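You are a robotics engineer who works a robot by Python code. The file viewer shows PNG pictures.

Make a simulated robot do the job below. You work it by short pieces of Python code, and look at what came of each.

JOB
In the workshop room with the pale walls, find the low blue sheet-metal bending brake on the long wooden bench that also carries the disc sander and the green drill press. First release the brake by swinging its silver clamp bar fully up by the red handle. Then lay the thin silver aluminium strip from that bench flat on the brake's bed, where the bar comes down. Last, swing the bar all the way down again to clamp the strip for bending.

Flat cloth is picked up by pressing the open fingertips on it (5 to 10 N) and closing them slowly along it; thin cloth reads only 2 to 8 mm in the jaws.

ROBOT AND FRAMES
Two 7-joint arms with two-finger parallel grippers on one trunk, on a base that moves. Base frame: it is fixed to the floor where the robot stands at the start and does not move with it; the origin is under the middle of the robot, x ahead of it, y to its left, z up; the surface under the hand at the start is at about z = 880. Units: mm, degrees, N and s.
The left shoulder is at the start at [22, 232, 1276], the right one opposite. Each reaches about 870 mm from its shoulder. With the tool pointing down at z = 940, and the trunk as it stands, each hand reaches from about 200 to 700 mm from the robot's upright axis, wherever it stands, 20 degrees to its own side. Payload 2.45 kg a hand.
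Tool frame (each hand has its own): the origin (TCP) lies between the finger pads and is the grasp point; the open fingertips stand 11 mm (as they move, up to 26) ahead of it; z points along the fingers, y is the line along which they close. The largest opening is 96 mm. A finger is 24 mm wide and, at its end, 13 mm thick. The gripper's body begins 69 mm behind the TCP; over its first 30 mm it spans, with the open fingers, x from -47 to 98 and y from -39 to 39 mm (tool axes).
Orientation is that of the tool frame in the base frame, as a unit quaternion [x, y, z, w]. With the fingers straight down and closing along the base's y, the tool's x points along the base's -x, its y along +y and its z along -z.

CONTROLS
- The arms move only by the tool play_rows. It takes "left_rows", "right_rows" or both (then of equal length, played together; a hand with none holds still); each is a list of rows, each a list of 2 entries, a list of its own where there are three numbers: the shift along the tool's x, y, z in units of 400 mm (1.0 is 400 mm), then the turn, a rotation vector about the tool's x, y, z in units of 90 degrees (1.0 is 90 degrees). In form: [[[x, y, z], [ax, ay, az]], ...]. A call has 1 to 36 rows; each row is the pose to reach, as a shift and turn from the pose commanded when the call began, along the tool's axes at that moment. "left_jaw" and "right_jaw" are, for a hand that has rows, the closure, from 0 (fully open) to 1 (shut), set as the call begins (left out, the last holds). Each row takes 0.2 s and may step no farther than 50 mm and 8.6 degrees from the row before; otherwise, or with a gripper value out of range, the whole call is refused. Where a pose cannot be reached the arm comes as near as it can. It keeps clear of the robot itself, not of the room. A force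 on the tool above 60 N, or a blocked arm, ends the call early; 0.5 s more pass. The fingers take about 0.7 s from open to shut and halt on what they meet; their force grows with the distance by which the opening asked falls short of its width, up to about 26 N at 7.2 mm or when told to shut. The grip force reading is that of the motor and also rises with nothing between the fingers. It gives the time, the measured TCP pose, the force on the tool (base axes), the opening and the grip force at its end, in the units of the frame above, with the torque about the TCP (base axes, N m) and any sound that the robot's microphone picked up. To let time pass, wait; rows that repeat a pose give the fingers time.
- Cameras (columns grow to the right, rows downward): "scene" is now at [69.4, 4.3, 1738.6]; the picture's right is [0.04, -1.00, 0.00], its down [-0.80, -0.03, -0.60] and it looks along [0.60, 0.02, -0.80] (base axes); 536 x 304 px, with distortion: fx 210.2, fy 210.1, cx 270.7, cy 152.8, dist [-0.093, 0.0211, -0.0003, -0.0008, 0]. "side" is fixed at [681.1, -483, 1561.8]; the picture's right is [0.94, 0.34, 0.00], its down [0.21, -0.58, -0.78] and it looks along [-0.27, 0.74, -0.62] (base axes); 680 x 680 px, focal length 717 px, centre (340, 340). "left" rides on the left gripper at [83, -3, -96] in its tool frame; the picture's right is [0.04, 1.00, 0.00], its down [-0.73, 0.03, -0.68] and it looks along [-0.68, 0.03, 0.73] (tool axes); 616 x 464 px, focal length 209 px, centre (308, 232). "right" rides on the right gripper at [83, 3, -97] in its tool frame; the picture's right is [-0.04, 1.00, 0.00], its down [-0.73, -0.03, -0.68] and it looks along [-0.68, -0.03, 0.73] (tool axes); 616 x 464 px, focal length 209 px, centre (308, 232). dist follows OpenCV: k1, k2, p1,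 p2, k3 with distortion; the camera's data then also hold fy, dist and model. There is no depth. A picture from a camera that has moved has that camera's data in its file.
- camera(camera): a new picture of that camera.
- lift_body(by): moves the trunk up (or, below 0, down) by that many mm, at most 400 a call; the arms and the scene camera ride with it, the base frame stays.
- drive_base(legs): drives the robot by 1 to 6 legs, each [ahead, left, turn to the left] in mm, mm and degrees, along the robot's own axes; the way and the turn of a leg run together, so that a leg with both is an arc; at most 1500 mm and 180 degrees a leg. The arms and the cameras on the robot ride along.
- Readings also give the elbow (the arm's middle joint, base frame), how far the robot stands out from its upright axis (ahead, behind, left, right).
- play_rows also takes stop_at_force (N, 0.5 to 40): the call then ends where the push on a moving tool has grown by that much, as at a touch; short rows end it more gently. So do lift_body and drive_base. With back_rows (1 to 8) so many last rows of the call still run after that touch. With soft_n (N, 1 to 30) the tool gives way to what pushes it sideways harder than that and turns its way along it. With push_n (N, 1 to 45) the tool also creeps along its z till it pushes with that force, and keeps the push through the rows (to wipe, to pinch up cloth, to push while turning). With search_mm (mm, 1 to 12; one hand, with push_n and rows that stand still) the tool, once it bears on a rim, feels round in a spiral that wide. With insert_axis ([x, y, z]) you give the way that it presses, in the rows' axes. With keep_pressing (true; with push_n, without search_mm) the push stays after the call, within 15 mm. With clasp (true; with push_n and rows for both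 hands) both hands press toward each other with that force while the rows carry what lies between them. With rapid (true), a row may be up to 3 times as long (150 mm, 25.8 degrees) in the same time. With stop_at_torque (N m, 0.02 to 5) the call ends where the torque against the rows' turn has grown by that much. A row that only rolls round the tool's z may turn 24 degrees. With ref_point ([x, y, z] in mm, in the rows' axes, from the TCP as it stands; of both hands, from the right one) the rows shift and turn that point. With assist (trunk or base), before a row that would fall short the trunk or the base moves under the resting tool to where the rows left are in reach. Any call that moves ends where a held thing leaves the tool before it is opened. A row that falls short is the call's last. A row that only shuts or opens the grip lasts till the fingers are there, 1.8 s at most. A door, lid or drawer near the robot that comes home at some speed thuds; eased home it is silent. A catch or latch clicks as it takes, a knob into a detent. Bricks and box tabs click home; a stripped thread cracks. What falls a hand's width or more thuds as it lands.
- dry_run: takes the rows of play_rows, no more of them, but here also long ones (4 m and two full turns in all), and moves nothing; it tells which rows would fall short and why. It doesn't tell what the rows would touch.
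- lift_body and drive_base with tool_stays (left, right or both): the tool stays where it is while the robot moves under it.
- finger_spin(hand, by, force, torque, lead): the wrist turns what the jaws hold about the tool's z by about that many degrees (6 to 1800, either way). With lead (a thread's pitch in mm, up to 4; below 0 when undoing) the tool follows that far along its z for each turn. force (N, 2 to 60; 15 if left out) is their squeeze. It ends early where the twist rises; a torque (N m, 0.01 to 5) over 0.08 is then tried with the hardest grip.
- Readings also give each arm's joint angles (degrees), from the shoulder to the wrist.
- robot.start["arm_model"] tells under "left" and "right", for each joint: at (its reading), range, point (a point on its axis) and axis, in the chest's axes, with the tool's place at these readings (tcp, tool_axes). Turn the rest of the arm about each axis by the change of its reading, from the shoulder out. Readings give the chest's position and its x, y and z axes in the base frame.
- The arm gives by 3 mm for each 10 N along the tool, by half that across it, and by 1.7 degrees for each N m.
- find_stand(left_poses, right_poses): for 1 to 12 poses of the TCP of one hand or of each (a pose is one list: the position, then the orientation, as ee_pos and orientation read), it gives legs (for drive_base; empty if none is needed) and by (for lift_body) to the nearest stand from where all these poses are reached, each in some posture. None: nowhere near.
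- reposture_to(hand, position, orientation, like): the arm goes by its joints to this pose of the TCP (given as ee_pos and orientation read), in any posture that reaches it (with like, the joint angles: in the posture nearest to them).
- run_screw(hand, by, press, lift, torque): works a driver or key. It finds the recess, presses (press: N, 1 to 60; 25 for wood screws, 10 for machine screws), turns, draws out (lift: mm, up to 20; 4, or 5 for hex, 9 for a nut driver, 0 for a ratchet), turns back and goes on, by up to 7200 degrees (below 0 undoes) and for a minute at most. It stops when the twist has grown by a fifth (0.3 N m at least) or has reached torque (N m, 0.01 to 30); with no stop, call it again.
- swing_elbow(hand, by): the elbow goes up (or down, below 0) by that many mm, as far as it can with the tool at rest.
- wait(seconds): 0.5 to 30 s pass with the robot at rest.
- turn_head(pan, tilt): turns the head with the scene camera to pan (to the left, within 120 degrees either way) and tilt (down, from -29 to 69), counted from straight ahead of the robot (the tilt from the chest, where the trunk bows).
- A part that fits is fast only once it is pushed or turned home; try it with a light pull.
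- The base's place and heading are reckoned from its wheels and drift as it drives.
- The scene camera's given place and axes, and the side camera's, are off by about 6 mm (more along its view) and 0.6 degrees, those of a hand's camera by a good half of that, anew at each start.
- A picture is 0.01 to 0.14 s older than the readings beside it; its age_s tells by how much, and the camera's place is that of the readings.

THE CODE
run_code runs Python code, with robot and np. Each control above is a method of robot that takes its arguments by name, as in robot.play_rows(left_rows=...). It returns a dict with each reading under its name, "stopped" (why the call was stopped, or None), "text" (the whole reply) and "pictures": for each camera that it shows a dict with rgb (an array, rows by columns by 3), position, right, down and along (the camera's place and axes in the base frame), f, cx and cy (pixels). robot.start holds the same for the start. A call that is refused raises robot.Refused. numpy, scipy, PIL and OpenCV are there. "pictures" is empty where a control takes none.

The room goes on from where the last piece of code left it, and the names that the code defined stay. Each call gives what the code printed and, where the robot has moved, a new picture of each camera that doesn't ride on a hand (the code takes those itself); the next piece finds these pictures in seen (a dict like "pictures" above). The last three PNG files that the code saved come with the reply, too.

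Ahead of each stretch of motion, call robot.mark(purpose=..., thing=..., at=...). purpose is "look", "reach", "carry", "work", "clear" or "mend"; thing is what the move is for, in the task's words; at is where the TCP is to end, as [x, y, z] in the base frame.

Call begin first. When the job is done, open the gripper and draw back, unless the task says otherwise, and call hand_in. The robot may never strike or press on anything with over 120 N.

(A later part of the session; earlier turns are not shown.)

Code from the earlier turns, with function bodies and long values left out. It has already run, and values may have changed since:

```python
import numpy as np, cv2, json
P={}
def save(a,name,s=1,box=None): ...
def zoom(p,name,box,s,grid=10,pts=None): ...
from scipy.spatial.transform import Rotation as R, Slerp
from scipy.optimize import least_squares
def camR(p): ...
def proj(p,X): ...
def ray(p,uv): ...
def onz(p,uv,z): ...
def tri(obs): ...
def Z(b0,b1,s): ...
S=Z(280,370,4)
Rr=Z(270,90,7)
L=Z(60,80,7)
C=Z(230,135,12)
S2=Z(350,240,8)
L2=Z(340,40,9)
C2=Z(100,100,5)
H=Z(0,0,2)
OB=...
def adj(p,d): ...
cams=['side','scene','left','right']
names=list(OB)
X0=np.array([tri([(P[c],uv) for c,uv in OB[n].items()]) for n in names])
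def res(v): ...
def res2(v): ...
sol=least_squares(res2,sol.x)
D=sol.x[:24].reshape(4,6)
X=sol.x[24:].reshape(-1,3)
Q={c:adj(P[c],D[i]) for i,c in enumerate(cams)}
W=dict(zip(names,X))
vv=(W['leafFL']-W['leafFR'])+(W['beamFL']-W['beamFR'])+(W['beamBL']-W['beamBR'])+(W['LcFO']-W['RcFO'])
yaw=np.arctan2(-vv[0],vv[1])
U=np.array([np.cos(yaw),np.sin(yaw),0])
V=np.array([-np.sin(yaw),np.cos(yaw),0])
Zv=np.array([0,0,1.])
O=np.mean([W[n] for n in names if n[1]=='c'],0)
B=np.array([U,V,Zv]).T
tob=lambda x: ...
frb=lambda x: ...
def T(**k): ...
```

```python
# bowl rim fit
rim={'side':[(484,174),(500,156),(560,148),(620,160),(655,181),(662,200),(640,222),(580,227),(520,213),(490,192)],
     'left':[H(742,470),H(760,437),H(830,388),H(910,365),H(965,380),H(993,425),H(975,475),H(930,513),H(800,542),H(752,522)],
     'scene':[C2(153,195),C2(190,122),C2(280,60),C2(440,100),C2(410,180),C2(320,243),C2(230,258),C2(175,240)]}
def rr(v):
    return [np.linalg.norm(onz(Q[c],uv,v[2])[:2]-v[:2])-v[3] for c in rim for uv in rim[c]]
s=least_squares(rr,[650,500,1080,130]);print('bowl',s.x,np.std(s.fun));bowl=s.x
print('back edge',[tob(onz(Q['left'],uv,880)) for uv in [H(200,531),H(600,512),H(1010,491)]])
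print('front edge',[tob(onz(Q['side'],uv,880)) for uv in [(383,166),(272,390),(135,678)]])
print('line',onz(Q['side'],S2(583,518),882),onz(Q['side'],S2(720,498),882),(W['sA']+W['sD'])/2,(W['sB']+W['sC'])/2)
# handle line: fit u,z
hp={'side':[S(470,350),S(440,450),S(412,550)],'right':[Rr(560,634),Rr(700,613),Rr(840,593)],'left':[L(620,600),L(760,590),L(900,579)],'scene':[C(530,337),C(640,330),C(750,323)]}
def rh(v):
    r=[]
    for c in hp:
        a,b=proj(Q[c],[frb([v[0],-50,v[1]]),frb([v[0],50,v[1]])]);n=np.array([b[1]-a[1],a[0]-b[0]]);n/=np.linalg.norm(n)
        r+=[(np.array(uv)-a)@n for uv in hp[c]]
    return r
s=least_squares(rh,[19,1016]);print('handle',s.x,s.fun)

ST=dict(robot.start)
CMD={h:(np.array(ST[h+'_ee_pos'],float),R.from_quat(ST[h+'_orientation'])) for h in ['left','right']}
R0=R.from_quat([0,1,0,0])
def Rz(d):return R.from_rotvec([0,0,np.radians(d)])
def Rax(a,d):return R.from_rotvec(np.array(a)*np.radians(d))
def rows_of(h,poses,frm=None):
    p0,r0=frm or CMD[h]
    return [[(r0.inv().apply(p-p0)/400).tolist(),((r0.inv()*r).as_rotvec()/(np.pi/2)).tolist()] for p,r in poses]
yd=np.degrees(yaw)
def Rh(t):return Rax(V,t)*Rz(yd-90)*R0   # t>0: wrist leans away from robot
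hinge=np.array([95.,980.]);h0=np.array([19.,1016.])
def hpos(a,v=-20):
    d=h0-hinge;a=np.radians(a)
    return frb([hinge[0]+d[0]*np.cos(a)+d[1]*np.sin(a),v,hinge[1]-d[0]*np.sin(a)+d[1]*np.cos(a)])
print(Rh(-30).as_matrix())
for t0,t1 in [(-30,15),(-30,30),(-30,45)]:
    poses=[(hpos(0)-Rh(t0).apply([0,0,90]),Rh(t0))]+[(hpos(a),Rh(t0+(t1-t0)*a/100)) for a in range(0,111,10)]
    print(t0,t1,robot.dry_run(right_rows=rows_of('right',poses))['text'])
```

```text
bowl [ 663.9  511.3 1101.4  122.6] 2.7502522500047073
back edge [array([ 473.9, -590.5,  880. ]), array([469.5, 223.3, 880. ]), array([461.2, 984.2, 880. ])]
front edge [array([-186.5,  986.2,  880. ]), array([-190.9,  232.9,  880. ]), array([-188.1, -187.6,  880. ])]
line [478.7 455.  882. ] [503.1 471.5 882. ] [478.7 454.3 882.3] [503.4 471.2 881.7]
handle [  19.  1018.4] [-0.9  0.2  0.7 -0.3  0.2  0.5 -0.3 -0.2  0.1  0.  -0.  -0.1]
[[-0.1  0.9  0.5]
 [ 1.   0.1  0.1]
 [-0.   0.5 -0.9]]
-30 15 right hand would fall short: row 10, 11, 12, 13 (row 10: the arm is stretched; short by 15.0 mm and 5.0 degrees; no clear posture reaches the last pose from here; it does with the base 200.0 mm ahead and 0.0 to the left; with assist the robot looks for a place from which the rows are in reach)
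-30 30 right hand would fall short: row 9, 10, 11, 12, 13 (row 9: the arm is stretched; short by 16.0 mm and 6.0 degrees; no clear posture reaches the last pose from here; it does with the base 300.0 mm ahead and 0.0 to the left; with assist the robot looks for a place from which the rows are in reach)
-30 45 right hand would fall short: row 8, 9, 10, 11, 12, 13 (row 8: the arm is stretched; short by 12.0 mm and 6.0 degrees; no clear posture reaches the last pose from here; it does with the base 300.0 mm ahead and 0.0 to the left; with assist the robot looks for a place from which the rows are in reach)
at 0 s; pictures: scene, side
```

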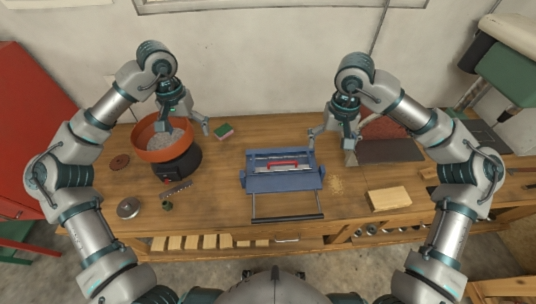

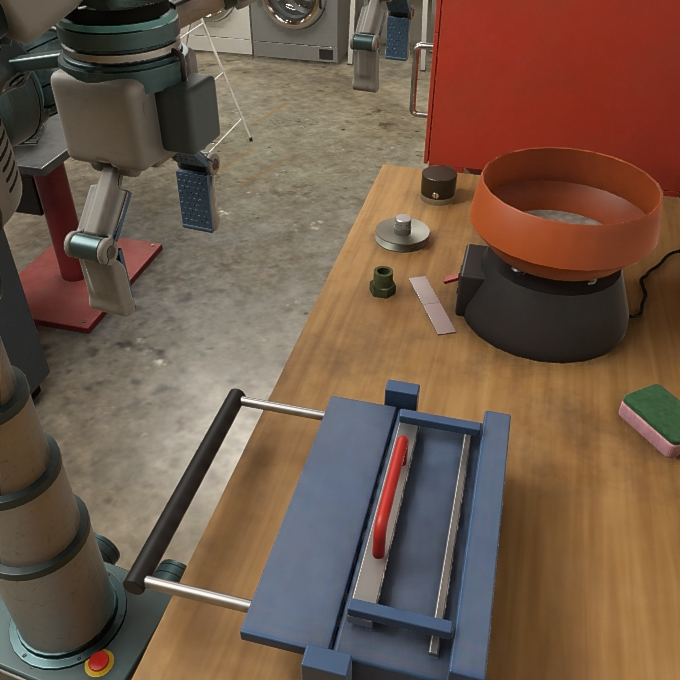

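```python
zoom(P['scene'],'a.png',(170,215,380,304),7)
zoom(P['side'],'b.png',(0,480,260,680),5,20)
zoom(P['right'],'c.png',(240,0,440,70),7)
for z in [0,100,200,300]:
    print(z,onz(Q['scene'],(246,270),z),onz(Q['scene'],(302,272),z),onz(Q['side'],(184,566),z),onz(Q['side'],(118,548),z),onz(Q['right'],H(585,30),z),onz(Q['right'],H(775,18),z))
AM=robot.start['arm_model']
def fk(h,q,cp,cR):
    m=AM[h];Rm=np.eye(3);t=np.zeros(3);pts=[]
    for i in range(7):
        p=np.array(m['point'][i]);a=np.array(m['axis'][i])
        pts.append(Rm@p+t)
        Ri=R.from_rotvec(a/np.linalg.norm(a)*np.radians(q[i]-m['at'][i])).as_matrix()
        t=t+Rm@(p-Ri@p);Rm=Rm@Ri
    pts.append(Rm@np.array(m['tcp'])+t)
    return np.array(pts)@cR.T+cp,cR@Rm@np.array(m['tool_axes']).T
pts,Rt=fk('right',ST['right_joint angles'],np.array(ST['chest position']),np.array(ST['chest axes']).T)
print(pts,np.linalg.norm(pts[3]-pts[1]),np.linalg.norm(pts[5]-pts[3]))
for e in [2,10,20,30,40,50]:
    q=list(ST['right_joint angles']);q[3]=e;pts,_=fk('right',q,np.zeros(3),np.eye(3));print(e,np.linalg.norm(pts[5]-pts[1]))
```

```text
0 [279.7 205.    0. ] [ 280.3 -212.4    0. ] [-50.6 374.5  -0. ] [-236.1  362.7    0. ] [ 268.4 -212.4    0. ] [267.2 227.8   0. ]
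100 [267.6 193.5 100. ] [ 268.2 -199.9  100. ] [ -3.9 319.7 100. ] [-177.5  308.7  100. ] [ 274.1 -207.3  100. ] [273.  201.7 100. ]
200 [255.5 182.  200. ] [ 256.  -187.5  200. ] [ 42.8 264.9 200. ] [-118.9  254.6  200. ] [ 279.8 -202.2  200. ] [278.8 175.6 200. ]
300 [243.4 170.4 300. ] [ 243.9 -175.1  300. ] [ 89.5 210.1 300. ] [-60.3 200.6 300. ] [ 285.5 -197.1  300. ] [284.6 149.4 300. ]
[[  21.5 -160.8 1277.1]
 [  21.5 -231.8 1277.2]
 [  99.9 -290.8 1308.3]
 [ 296.1 -404.3 1393.6]
 [ 353.8 -330.1 1442.1]
 [ 423.8 -142.8 1522.2]
 [ 423.9 -142.7 1467.2]
 [ 424.4 -142.5 1315.7]] 344.56859127306046 318.1773216155951
2 660.9061521843222
10 662.7479849982652
20 660.5173760514335
30 653.2679303630032
40 641.0550946713266
50 623.9723064539228
at 0 s; pictures: a.png, b.png, c.png
```

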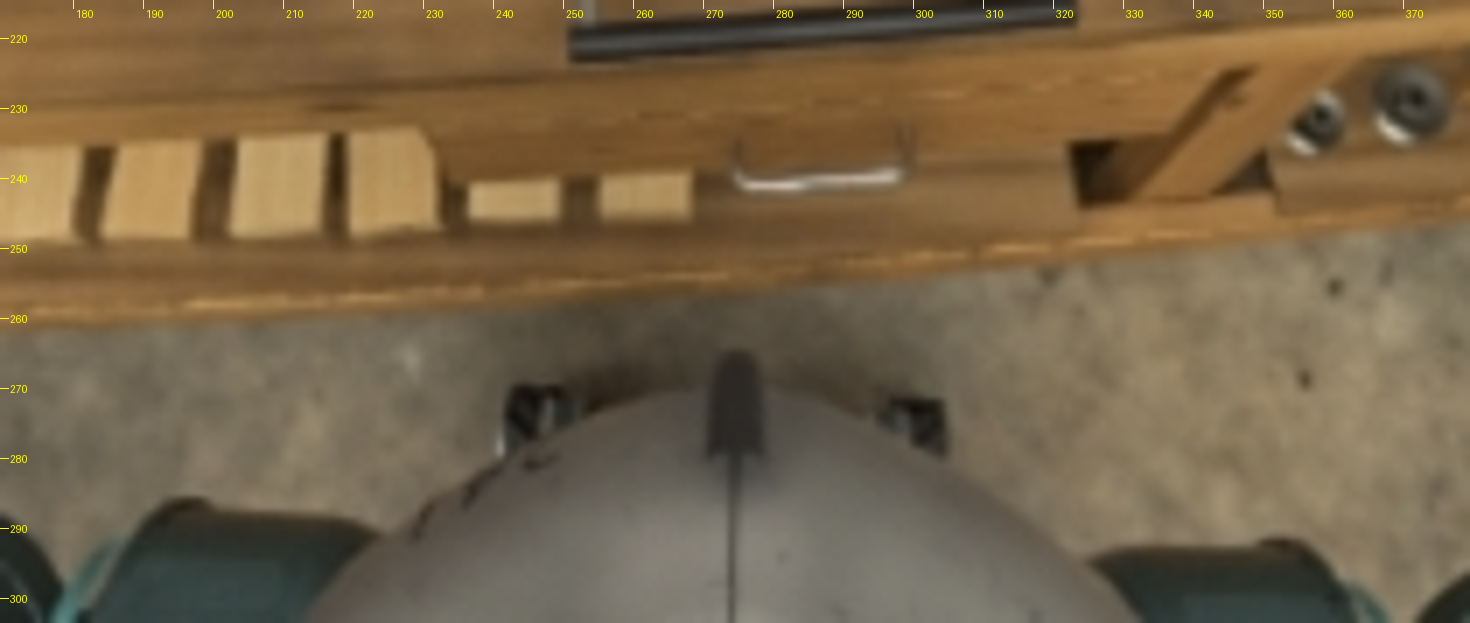

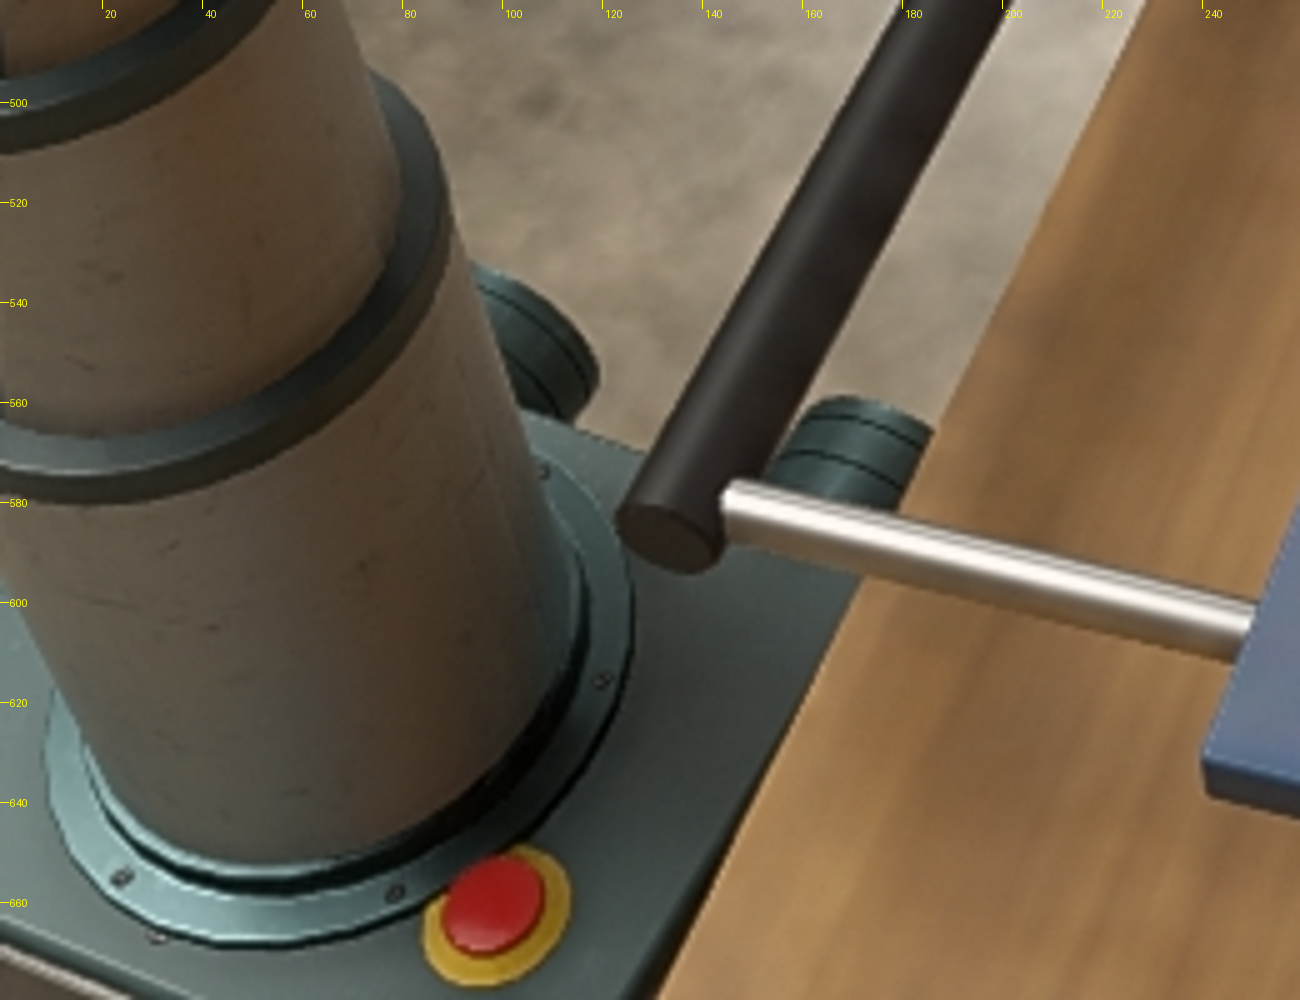

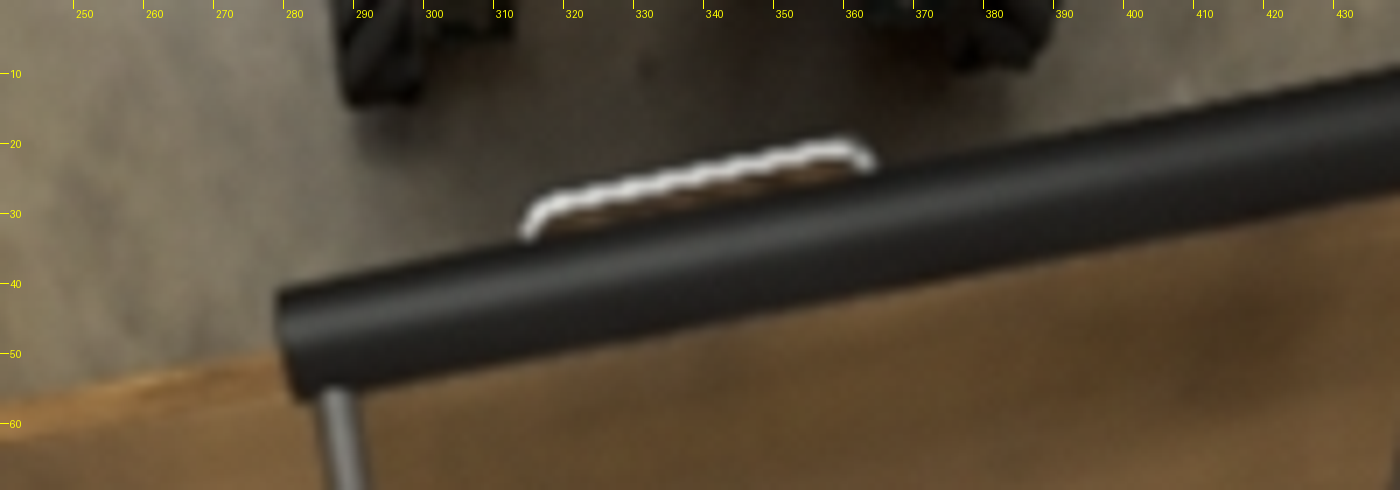

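```python
A_=Z(170,215,7);Cq=Z(240,0,7)
for z in [100,150,200,250]:
    print(z,'shelf lower edge',[tob(onz(Q['scene'],uv,z)) for uv in [A_(200,320),A_(700,292),A_(1300,238)]],'right cam limit',[tob(onz(Q['right'],uv,z)) for uv in [H(450,120),H(1000,16)]])
print('top edge scene',[tob(onz(Q['scene'],uv,880)) for uv in [A_(100,102),A_(500,80),A_(1200,25)]])
print('drawer pull',T(scene=A_(742,185),right=Cq(845,150)),T(scene=A_(895,175),right=Cq(545,207)))
print('black handle',T(scene=C(253,1037),right=H(929,27),side=(238,394)),T(scene=C(1127,972),right=H(560,99),side=(134,587)))
print('wheels',tob([274,218,100]),tob([274,-212,100]),tob([-1.9,2.6,0]))
zoom(P['right'],'a.png',(0,20,300,130),5,20)
```

```text
100 shelf lower edge [array([-176.4,  591.9,  100. ]), array([-176.6,   73.6,  100. ]), array([-175.9, -566.8,  100. ])] right cam limit [array([-187.6, -504.7,  100. ]), array([-182.5,  731.3,  100. ])]
150 shelf lower edge [array([-185.4,  576.3,  150. ]), array([-185.6,   73.8,  150. ]), array([-184.9, -547.1,  150. ])] right cam limit [array([-188.4, -489. ,  150. ]), array([-183.5,  699.8,  150. ])]
200 shelf lower edge [array([-194.4,  560.7,  200. ]), array([-194.6,   73.9,  200. ]), array([-193.9, -527.4,  200. ])] right cam limit [array([-189.1, -473.3,  200. ]), array([-184.4,  668.3,  200. ])]
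250 shelf lower edge [array([-203.4,  545.1,  250. ]), array([-203.6,   74.1,  250. ]), array([-202.9, -507.7,  250. ])] right cam limit [array([-189.9, -457.5,  250. ]), array([-185.4,  636.9,  250. ])]
top edge scene [array([-193.7,  422.9,  880. ]), array([-192.6,  186.3,  880. ]), array([-190.3, -233.5,  880. ])]
drawer pull (array([-216.4,   39.9,  686. ]), [array([0.6, 0.4]), array([1.1, 1. ])]) (array([-217.8,  -65.7,  690.3]), [array([0.5, 0.3]), array([1. , 0.7])])
black handle (array([-200.1,  141.4,  954.2]), [array([-0.2,  0.2]), array([-1.7,  1. ]), array([ 0.1, -1.2])]) (array([-199.6, -140.2,  956.4]), [array([0.1, 0.1]), array([0.7, 0.9]), array([-1.2,  0.3])])
wheels [-245.9  271.5  100. ] [-290.1 -156.2  100. ] [-542.5   85.6    0. ]
at 0 s; pictures: a.png
```

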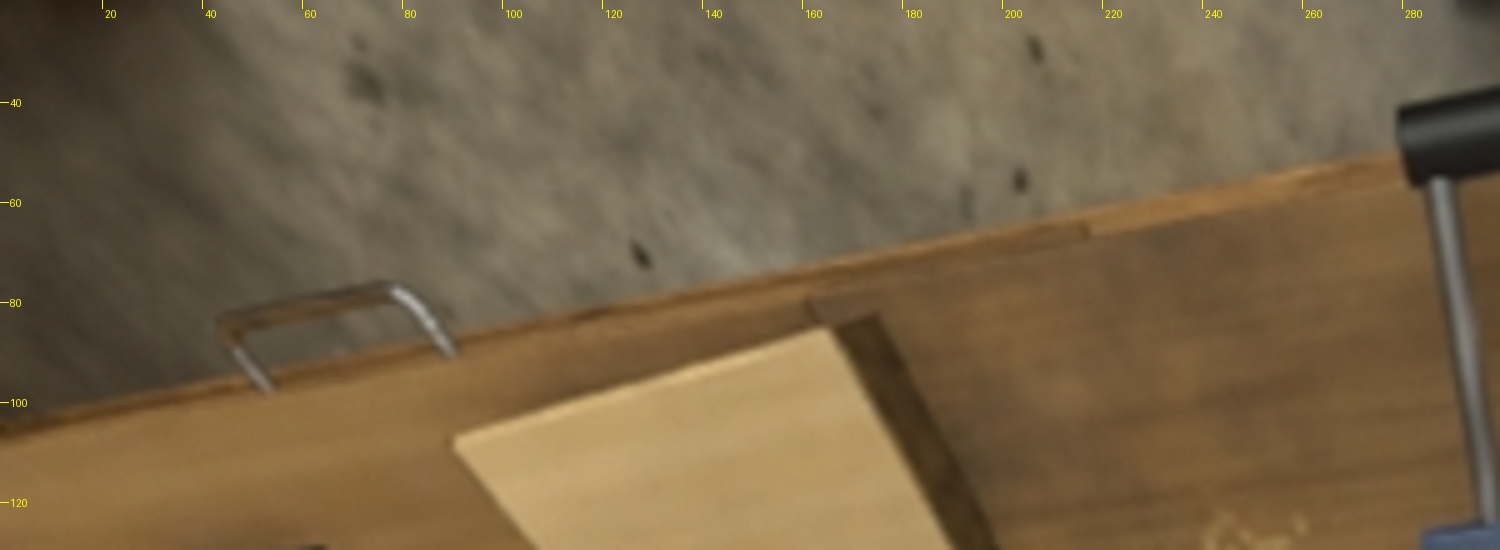

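```python
robot.mark(purpose='reach',thing='red handle of the clamp bar',at=[490,-54,1313])
r=robot.drive_base(legs=[[48,42,5.9]])
print(r['text']);ST=r
P1={c:robot.camera(camera=c)['pictures'][c] for c in cams}
HC={}
# hand-camera corrections in camera axes
for i,c in enumerate(cams):
    M=camR(P[c]);HC[c]=np.r_[M.T@D[i,:3],M.T@D[i,3:]]
def fix(c,p):
    M=camR(p);return adj(p,np.r_[M@HC[c][:3],M@HC[c][3:]])
Q1={c:fix(c,P1[c]) for c in cams}
for c,f in [('right','a.png'),('left','b.png')]:
    uv=proj(Q1[c],X[:14]);lo=uv.min(0).astype(int)-10;hi=uv.max(0).astype(int)+10
    print(c,lo);zoom(Q1[c],f,(lo[0],lo[1],hi[0],hi[1]),7,pts=uv-.5)
```

```text
t: 1.6
left_ee_pos: [473.1, 341.8, 1322.9]
left_orientation: [-0.054, 0.999, -0.002, -0.002]
left_wrist_force: [0.0, -0.7, -0.2]
left_wrist_torque: [-0.02, -0.02, 0.0]
left_gripper_width: 96.0
left_finger_force: 0.0
left_joint angles: [115.0, 46.0, -81.3, 92.6, -70.2, 114.7, -127.7]
left_elbow: [253.6, 524.2, 1388.2]
right_ee_pos: [487.4, -53.4, 1312.8]
right_orientation: [-0.053, 0.999, 0.002, 0.0]
right_wrist_force: [-1.0, 0.9, 0.1]
right_wrist_torque: [-0.02, 0.0, 0.01]
right_gripper_width: 95.9
right_finger_force: 0.1
right_joint angles: [112.1, 34.9, -76.8, 98.0, -67.4, 111.7, -110.4]
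right_elbow: [383.9, -328.3, 1392.6]
trunk travel left (down, up): [-443.0, 124.0]
robot x, y, heading: [46.7, 44.7, 5.9]
stands out: [511.0, 295.0, 531.0, 479.0]
chest position: [52.6, 45.0, 1274.9]
chest axes: [[0.9944, 0.1053, -0.012], [-0.1053, 0.9944, 0.0007], [0.012, 0.0006, 0.9999]]
head pan, tilt: [2.4, 53.0]
right [215  68]
left [-24  39]
at 2 s; pictures: scene, side, a.png, b.png
```

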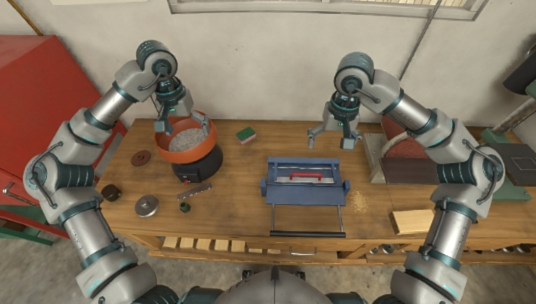

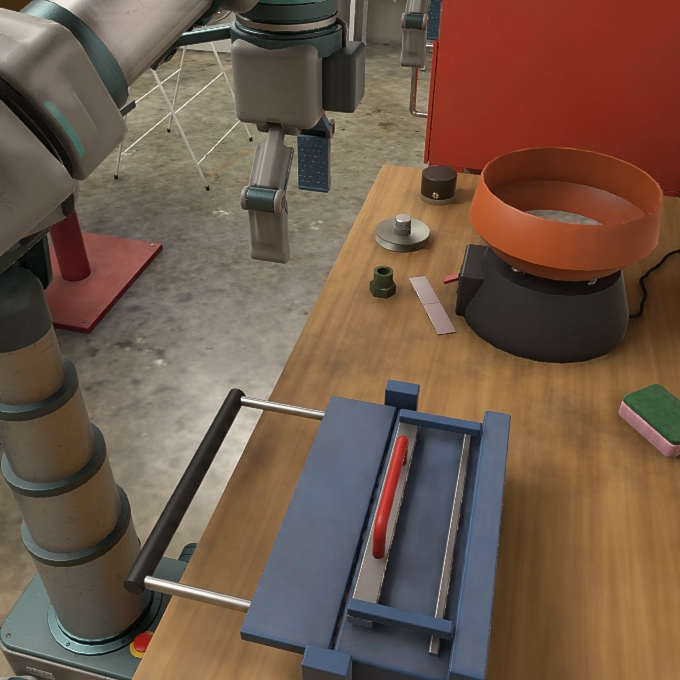

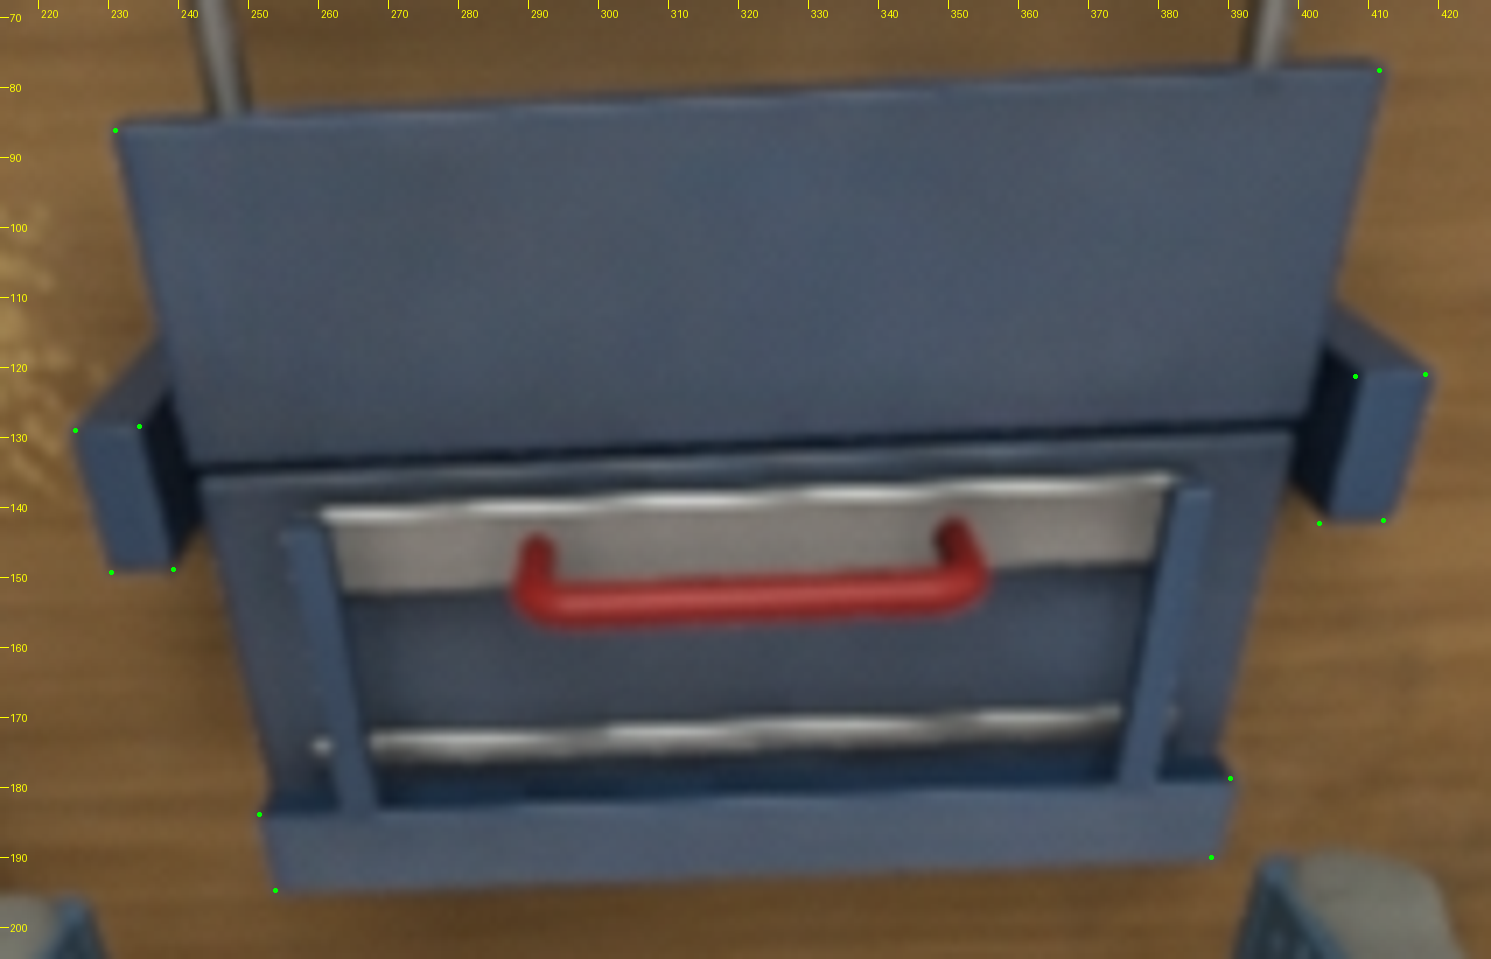

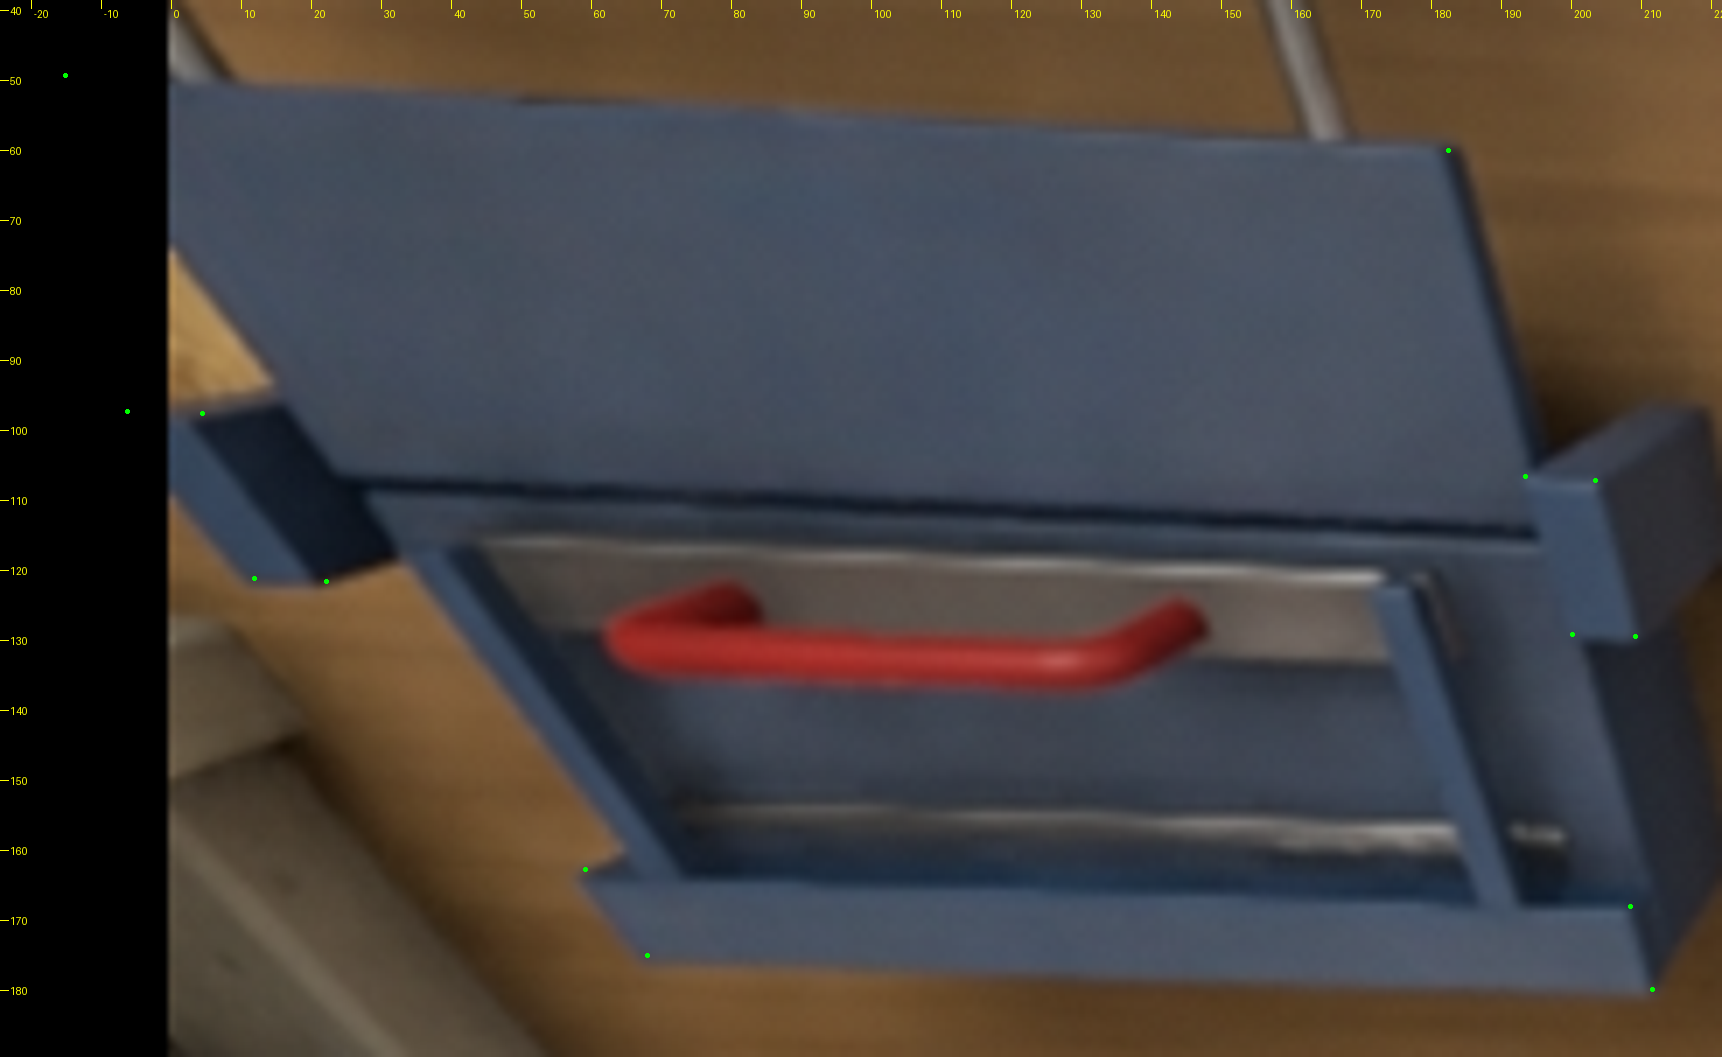

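```python
def meas(h,st=None):
    st=st or ST
    return np.array(st[h+'_ee_pos'],float),R.from_quat(st[h+'_orientation'])
CMD={h:meas(h) for h in ['left','right']}
h0=np.array([19.,1018.])
for t0,t1 in [(-35,-10),(-35,0),(-35,10),(-35,20)]:
    poses=[(hpos(0)-Rh(t0).apply([0,0,90]),Rh(t0))]
    for a in range(0,111,10):
        rr_=Rh(t0+(t1-t0)*min(1,a/55));poses.append((hpos(a)-rr_.apply([0,0,10]),rr_))
    print(t0,t1,robot.dry_run(right_rows=rows_of('right',poses))['text'])
zoom(P1['side'],'a.png',(180,0,400,280),4,20)
save(P1['right']['rgb'],'b.png',2)
save(P1['left']['rgb'],'c.png',2)
```

```text
-35 -10 every row is in reach
-35 0 every row is in reach
-35 10 right hand would fall short: row 13 (row 13: the arm is stretched; short by 7.0 mm and 0.0 degrees; the last pose is in reach with the trunk moved by -100.0 mm; with assist the robot looks for a place from which the rows are in reach)
-35 20 right hand would fall short: row 10, 11, 12, 13 (row 10: the arm is stretched; short by 4.0 mm and 0.0 degrees; no clear posture reaches the last pose from here; it does with the base 100.0 mm ahead and 0.0 to the left; it does with the tool turned by [3.0, -30.0, 0.0] degrees about the base axes; with assist the robot looks for a place from which the rows are in reach)
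at 2 s; pictures: scene, side, a.png, b.png, c.png
```

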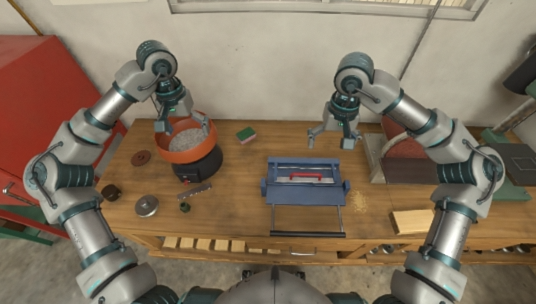

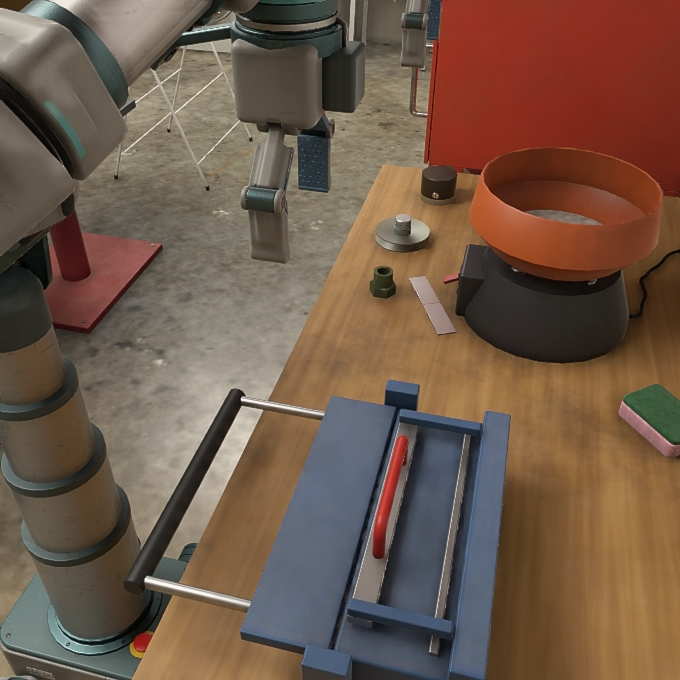

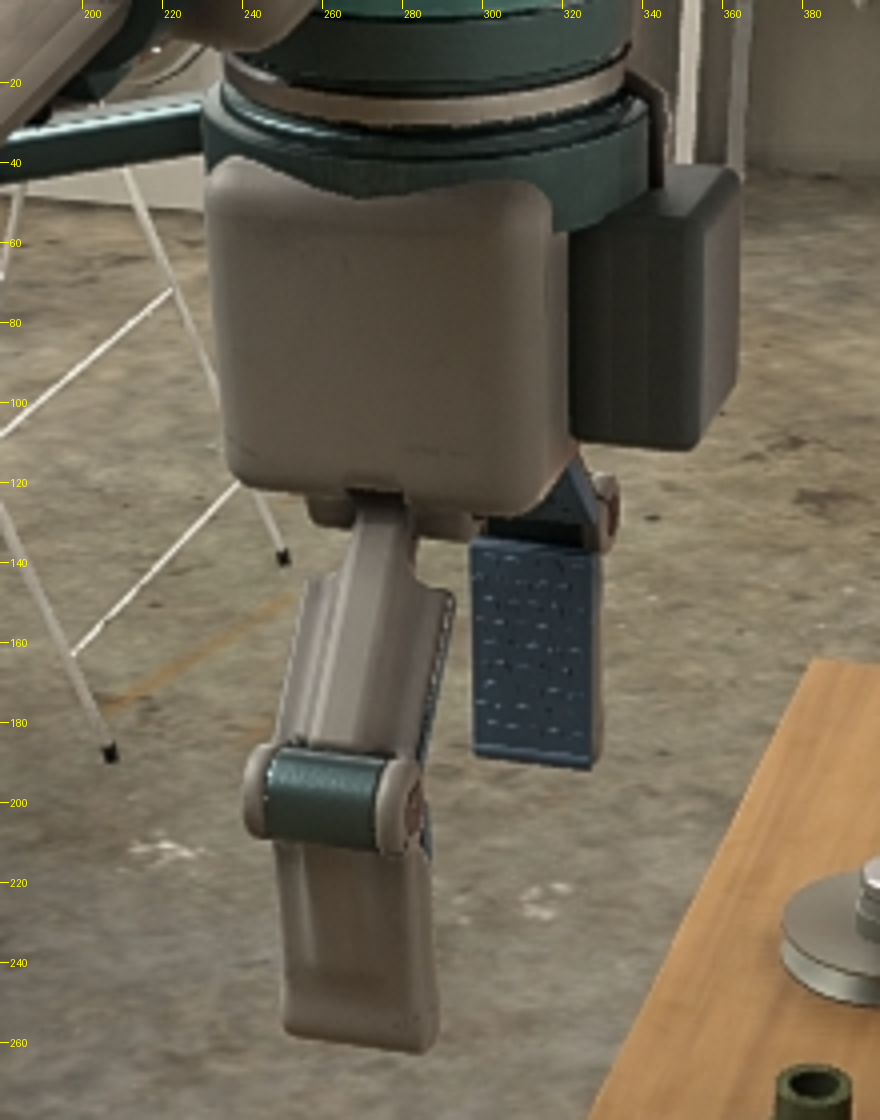

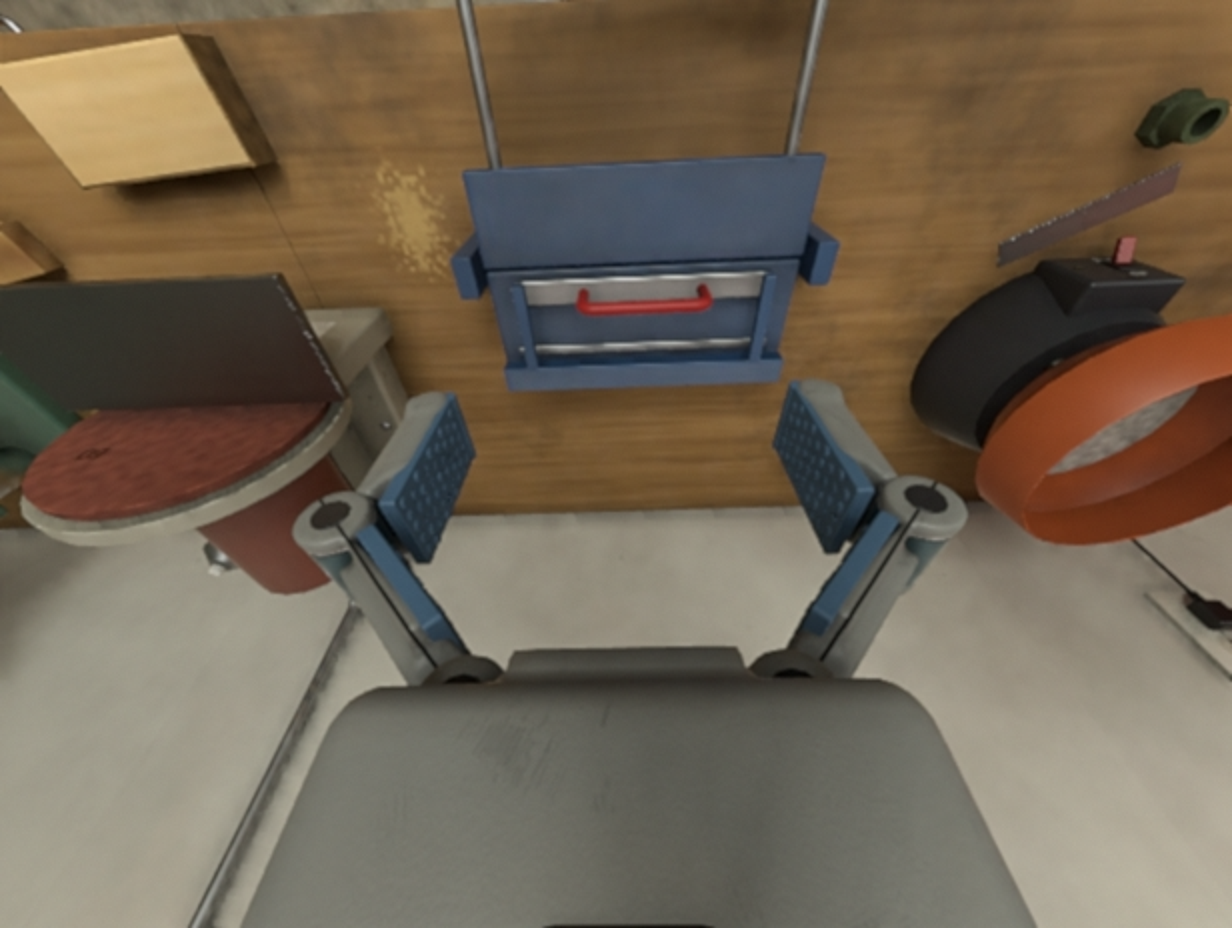

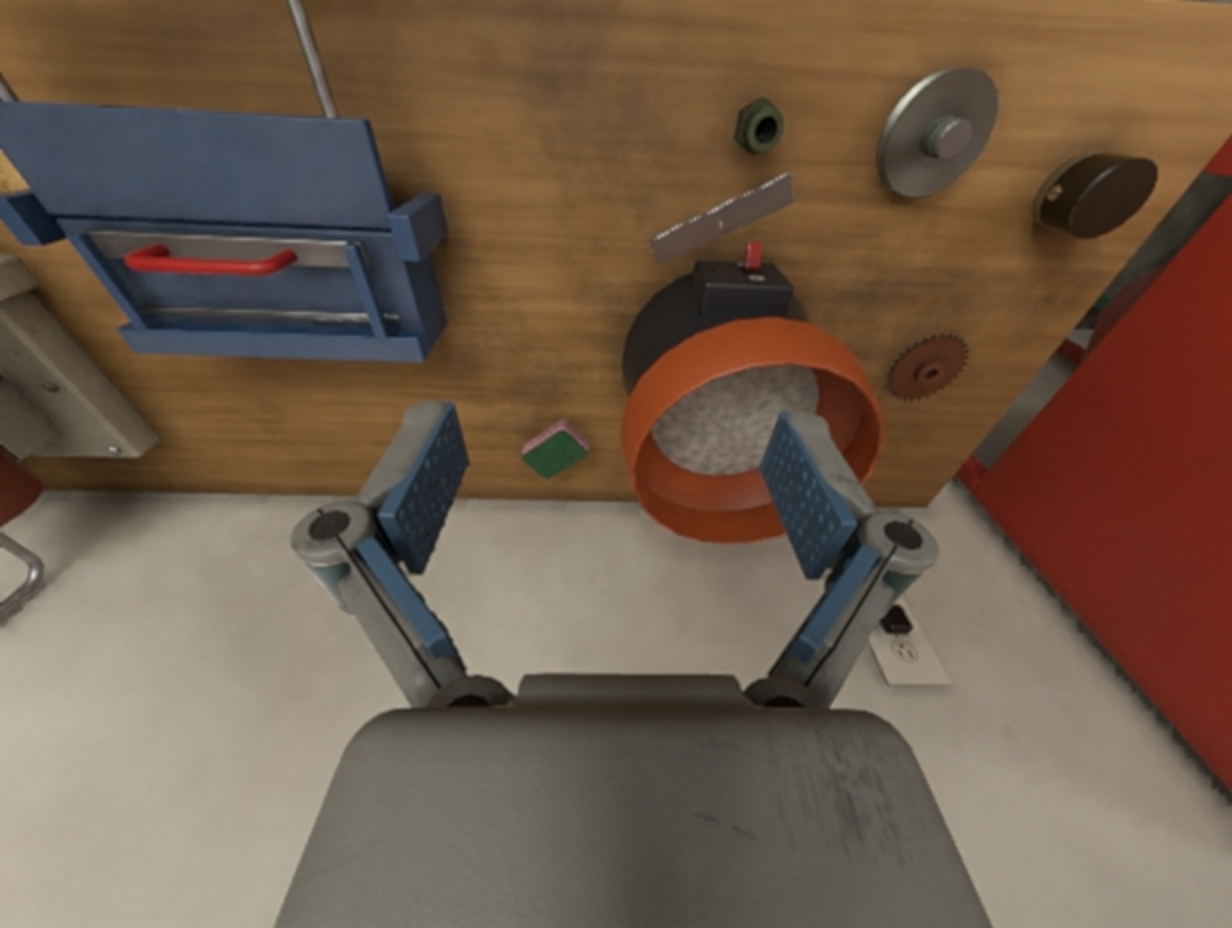

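```python
def play(h,poses,jaw=None,quiet=False,**kw):
    global ST
    a={h+'_rows':rows_of(h,poses)}
    if jaw is not None:a[h+'_jaw']=jaw
    r=robot.play_rows(**a,**kw);ST=r
    if r['stopped'] or 'soft_n' in kw or 'push_n' in kw: CMD[h]=meas(h)
    else: CMD[h]=poses[-1]
    p,q=meas(h)
    if not quiet: print('\n'.join(l for l in r['text'].split('\n') if not l.startswith(('left' if h=='right' else 'right','trunk','stands','chest axes','head'))))
    print('brake frame',tob(p),'err',(p-poses[-1][0])@B,np.degrees((q*poses[-1][1].inv()).as_rotvec()))
    return r
def bez(pts,t):
    pts=[np.array(p,float) for p in pts]
    while len(pts)>1: pts=[a*(1-t)+b*t for a,b in zip(pts[:-1],pts[1:])]
    return pts[0]
def path(h,ctrl,r1,vmax=42,wmax=7.8,rwin=(0,1),frm=None,nmin=2):
    p0,r0=frm or CMD[h];ctrl=[p0]+list(ctrl)
    ts=np.linspace(0,1,300);c=np.array([bez(ctrl,t) for t in ts]);s=np.r_[0,np.cumsum(np.linalg.norm(np.diff(c,axis=0),axis=1))]+ts*1e-6;s/=s[-1]
    rv=(r1*r0.inv()).as_rotvec()
    def ease(t,a=.25):
        t=np.clip(t,0,1);v=1/(1-a)
        return v*t*t/(2*a) if t<a else (1-v*(1-t)**2/(2*a) if t>1-a else v*(t-a/2))
    for n in range(nmin,80):
        out=[(bez(ctrl,np.interp(ease(i/n),s,ts)),R.from_rotvec(rv*ease((i/n-rwin[0])/(rwin[1]-rwin[0]),.2))*r0) for i in range(n+1)]
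        if all(np.linalg.norm(a[0]-b[0])<=vmax and np.degrees((a[1]*b[1].inv()).magnitude())<=wmax for a,b in zip(out[:-1],out[1:])):return out[1:]
def cam(c):return fix(c,robot.camera(camera=c)['pictures'][c])
T0=-38
pre=hpos(0)-Rh(T0).apply([0,0,65])
ps=path('right',[pre-Rh(T0).apply([0,0,70]),pre],Rh(T0));print(len(ps))
print(robot.dry_run(right_rows=rows_of('right',ps))['text'])
robot.mark(purpose='reach',thing='red handle of the clamp bar',at=(hpos(0)-Rh(T0).apply([0,0,6])).tolist())
play('right',ps,jaw=0.6)
pr=cam('right');save(pr['rgb'],'a.png',2)
zoom(pr,'b.png',(150,60,470,330),4,20,pts=proj(pr,[hpos(0,v) for v in range(-50,51,10)]+list(X[:14]))-.5)
```

```text
16
every row is in reach
t: 5.8
right_ee_pos: [526.5, -48.7, 1070.6]
right_orientation: [0.632, 0.703, 0.242, 0.218]
right_wrist_force: [0.2, 0.5, 0.7]
right_wrist_torque: [0.01, 0.04, -0.02]
right_gripper_width: 38.7
right_finger_force: 0.1
right_joint angles: [92.0, 45.0, -99.5, 131.1, -133.4, 82.3, 1.4]
right_elbow: [378.1, -377.0, 1278.2]
right joints allow a turn about the tool's z of: [220.0, -200.0]
robot x, y, heading: [46.6, 44.5, 5.9]
chest position: [52.6, 45.5, 1273.1]
brake frame [ -22.2  -19.7 1070.6] err [-1.2  0.3  1.4] [-0.  -0.   0.2]
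at 6 s; pictures: scene, side, a.png, b.png
```

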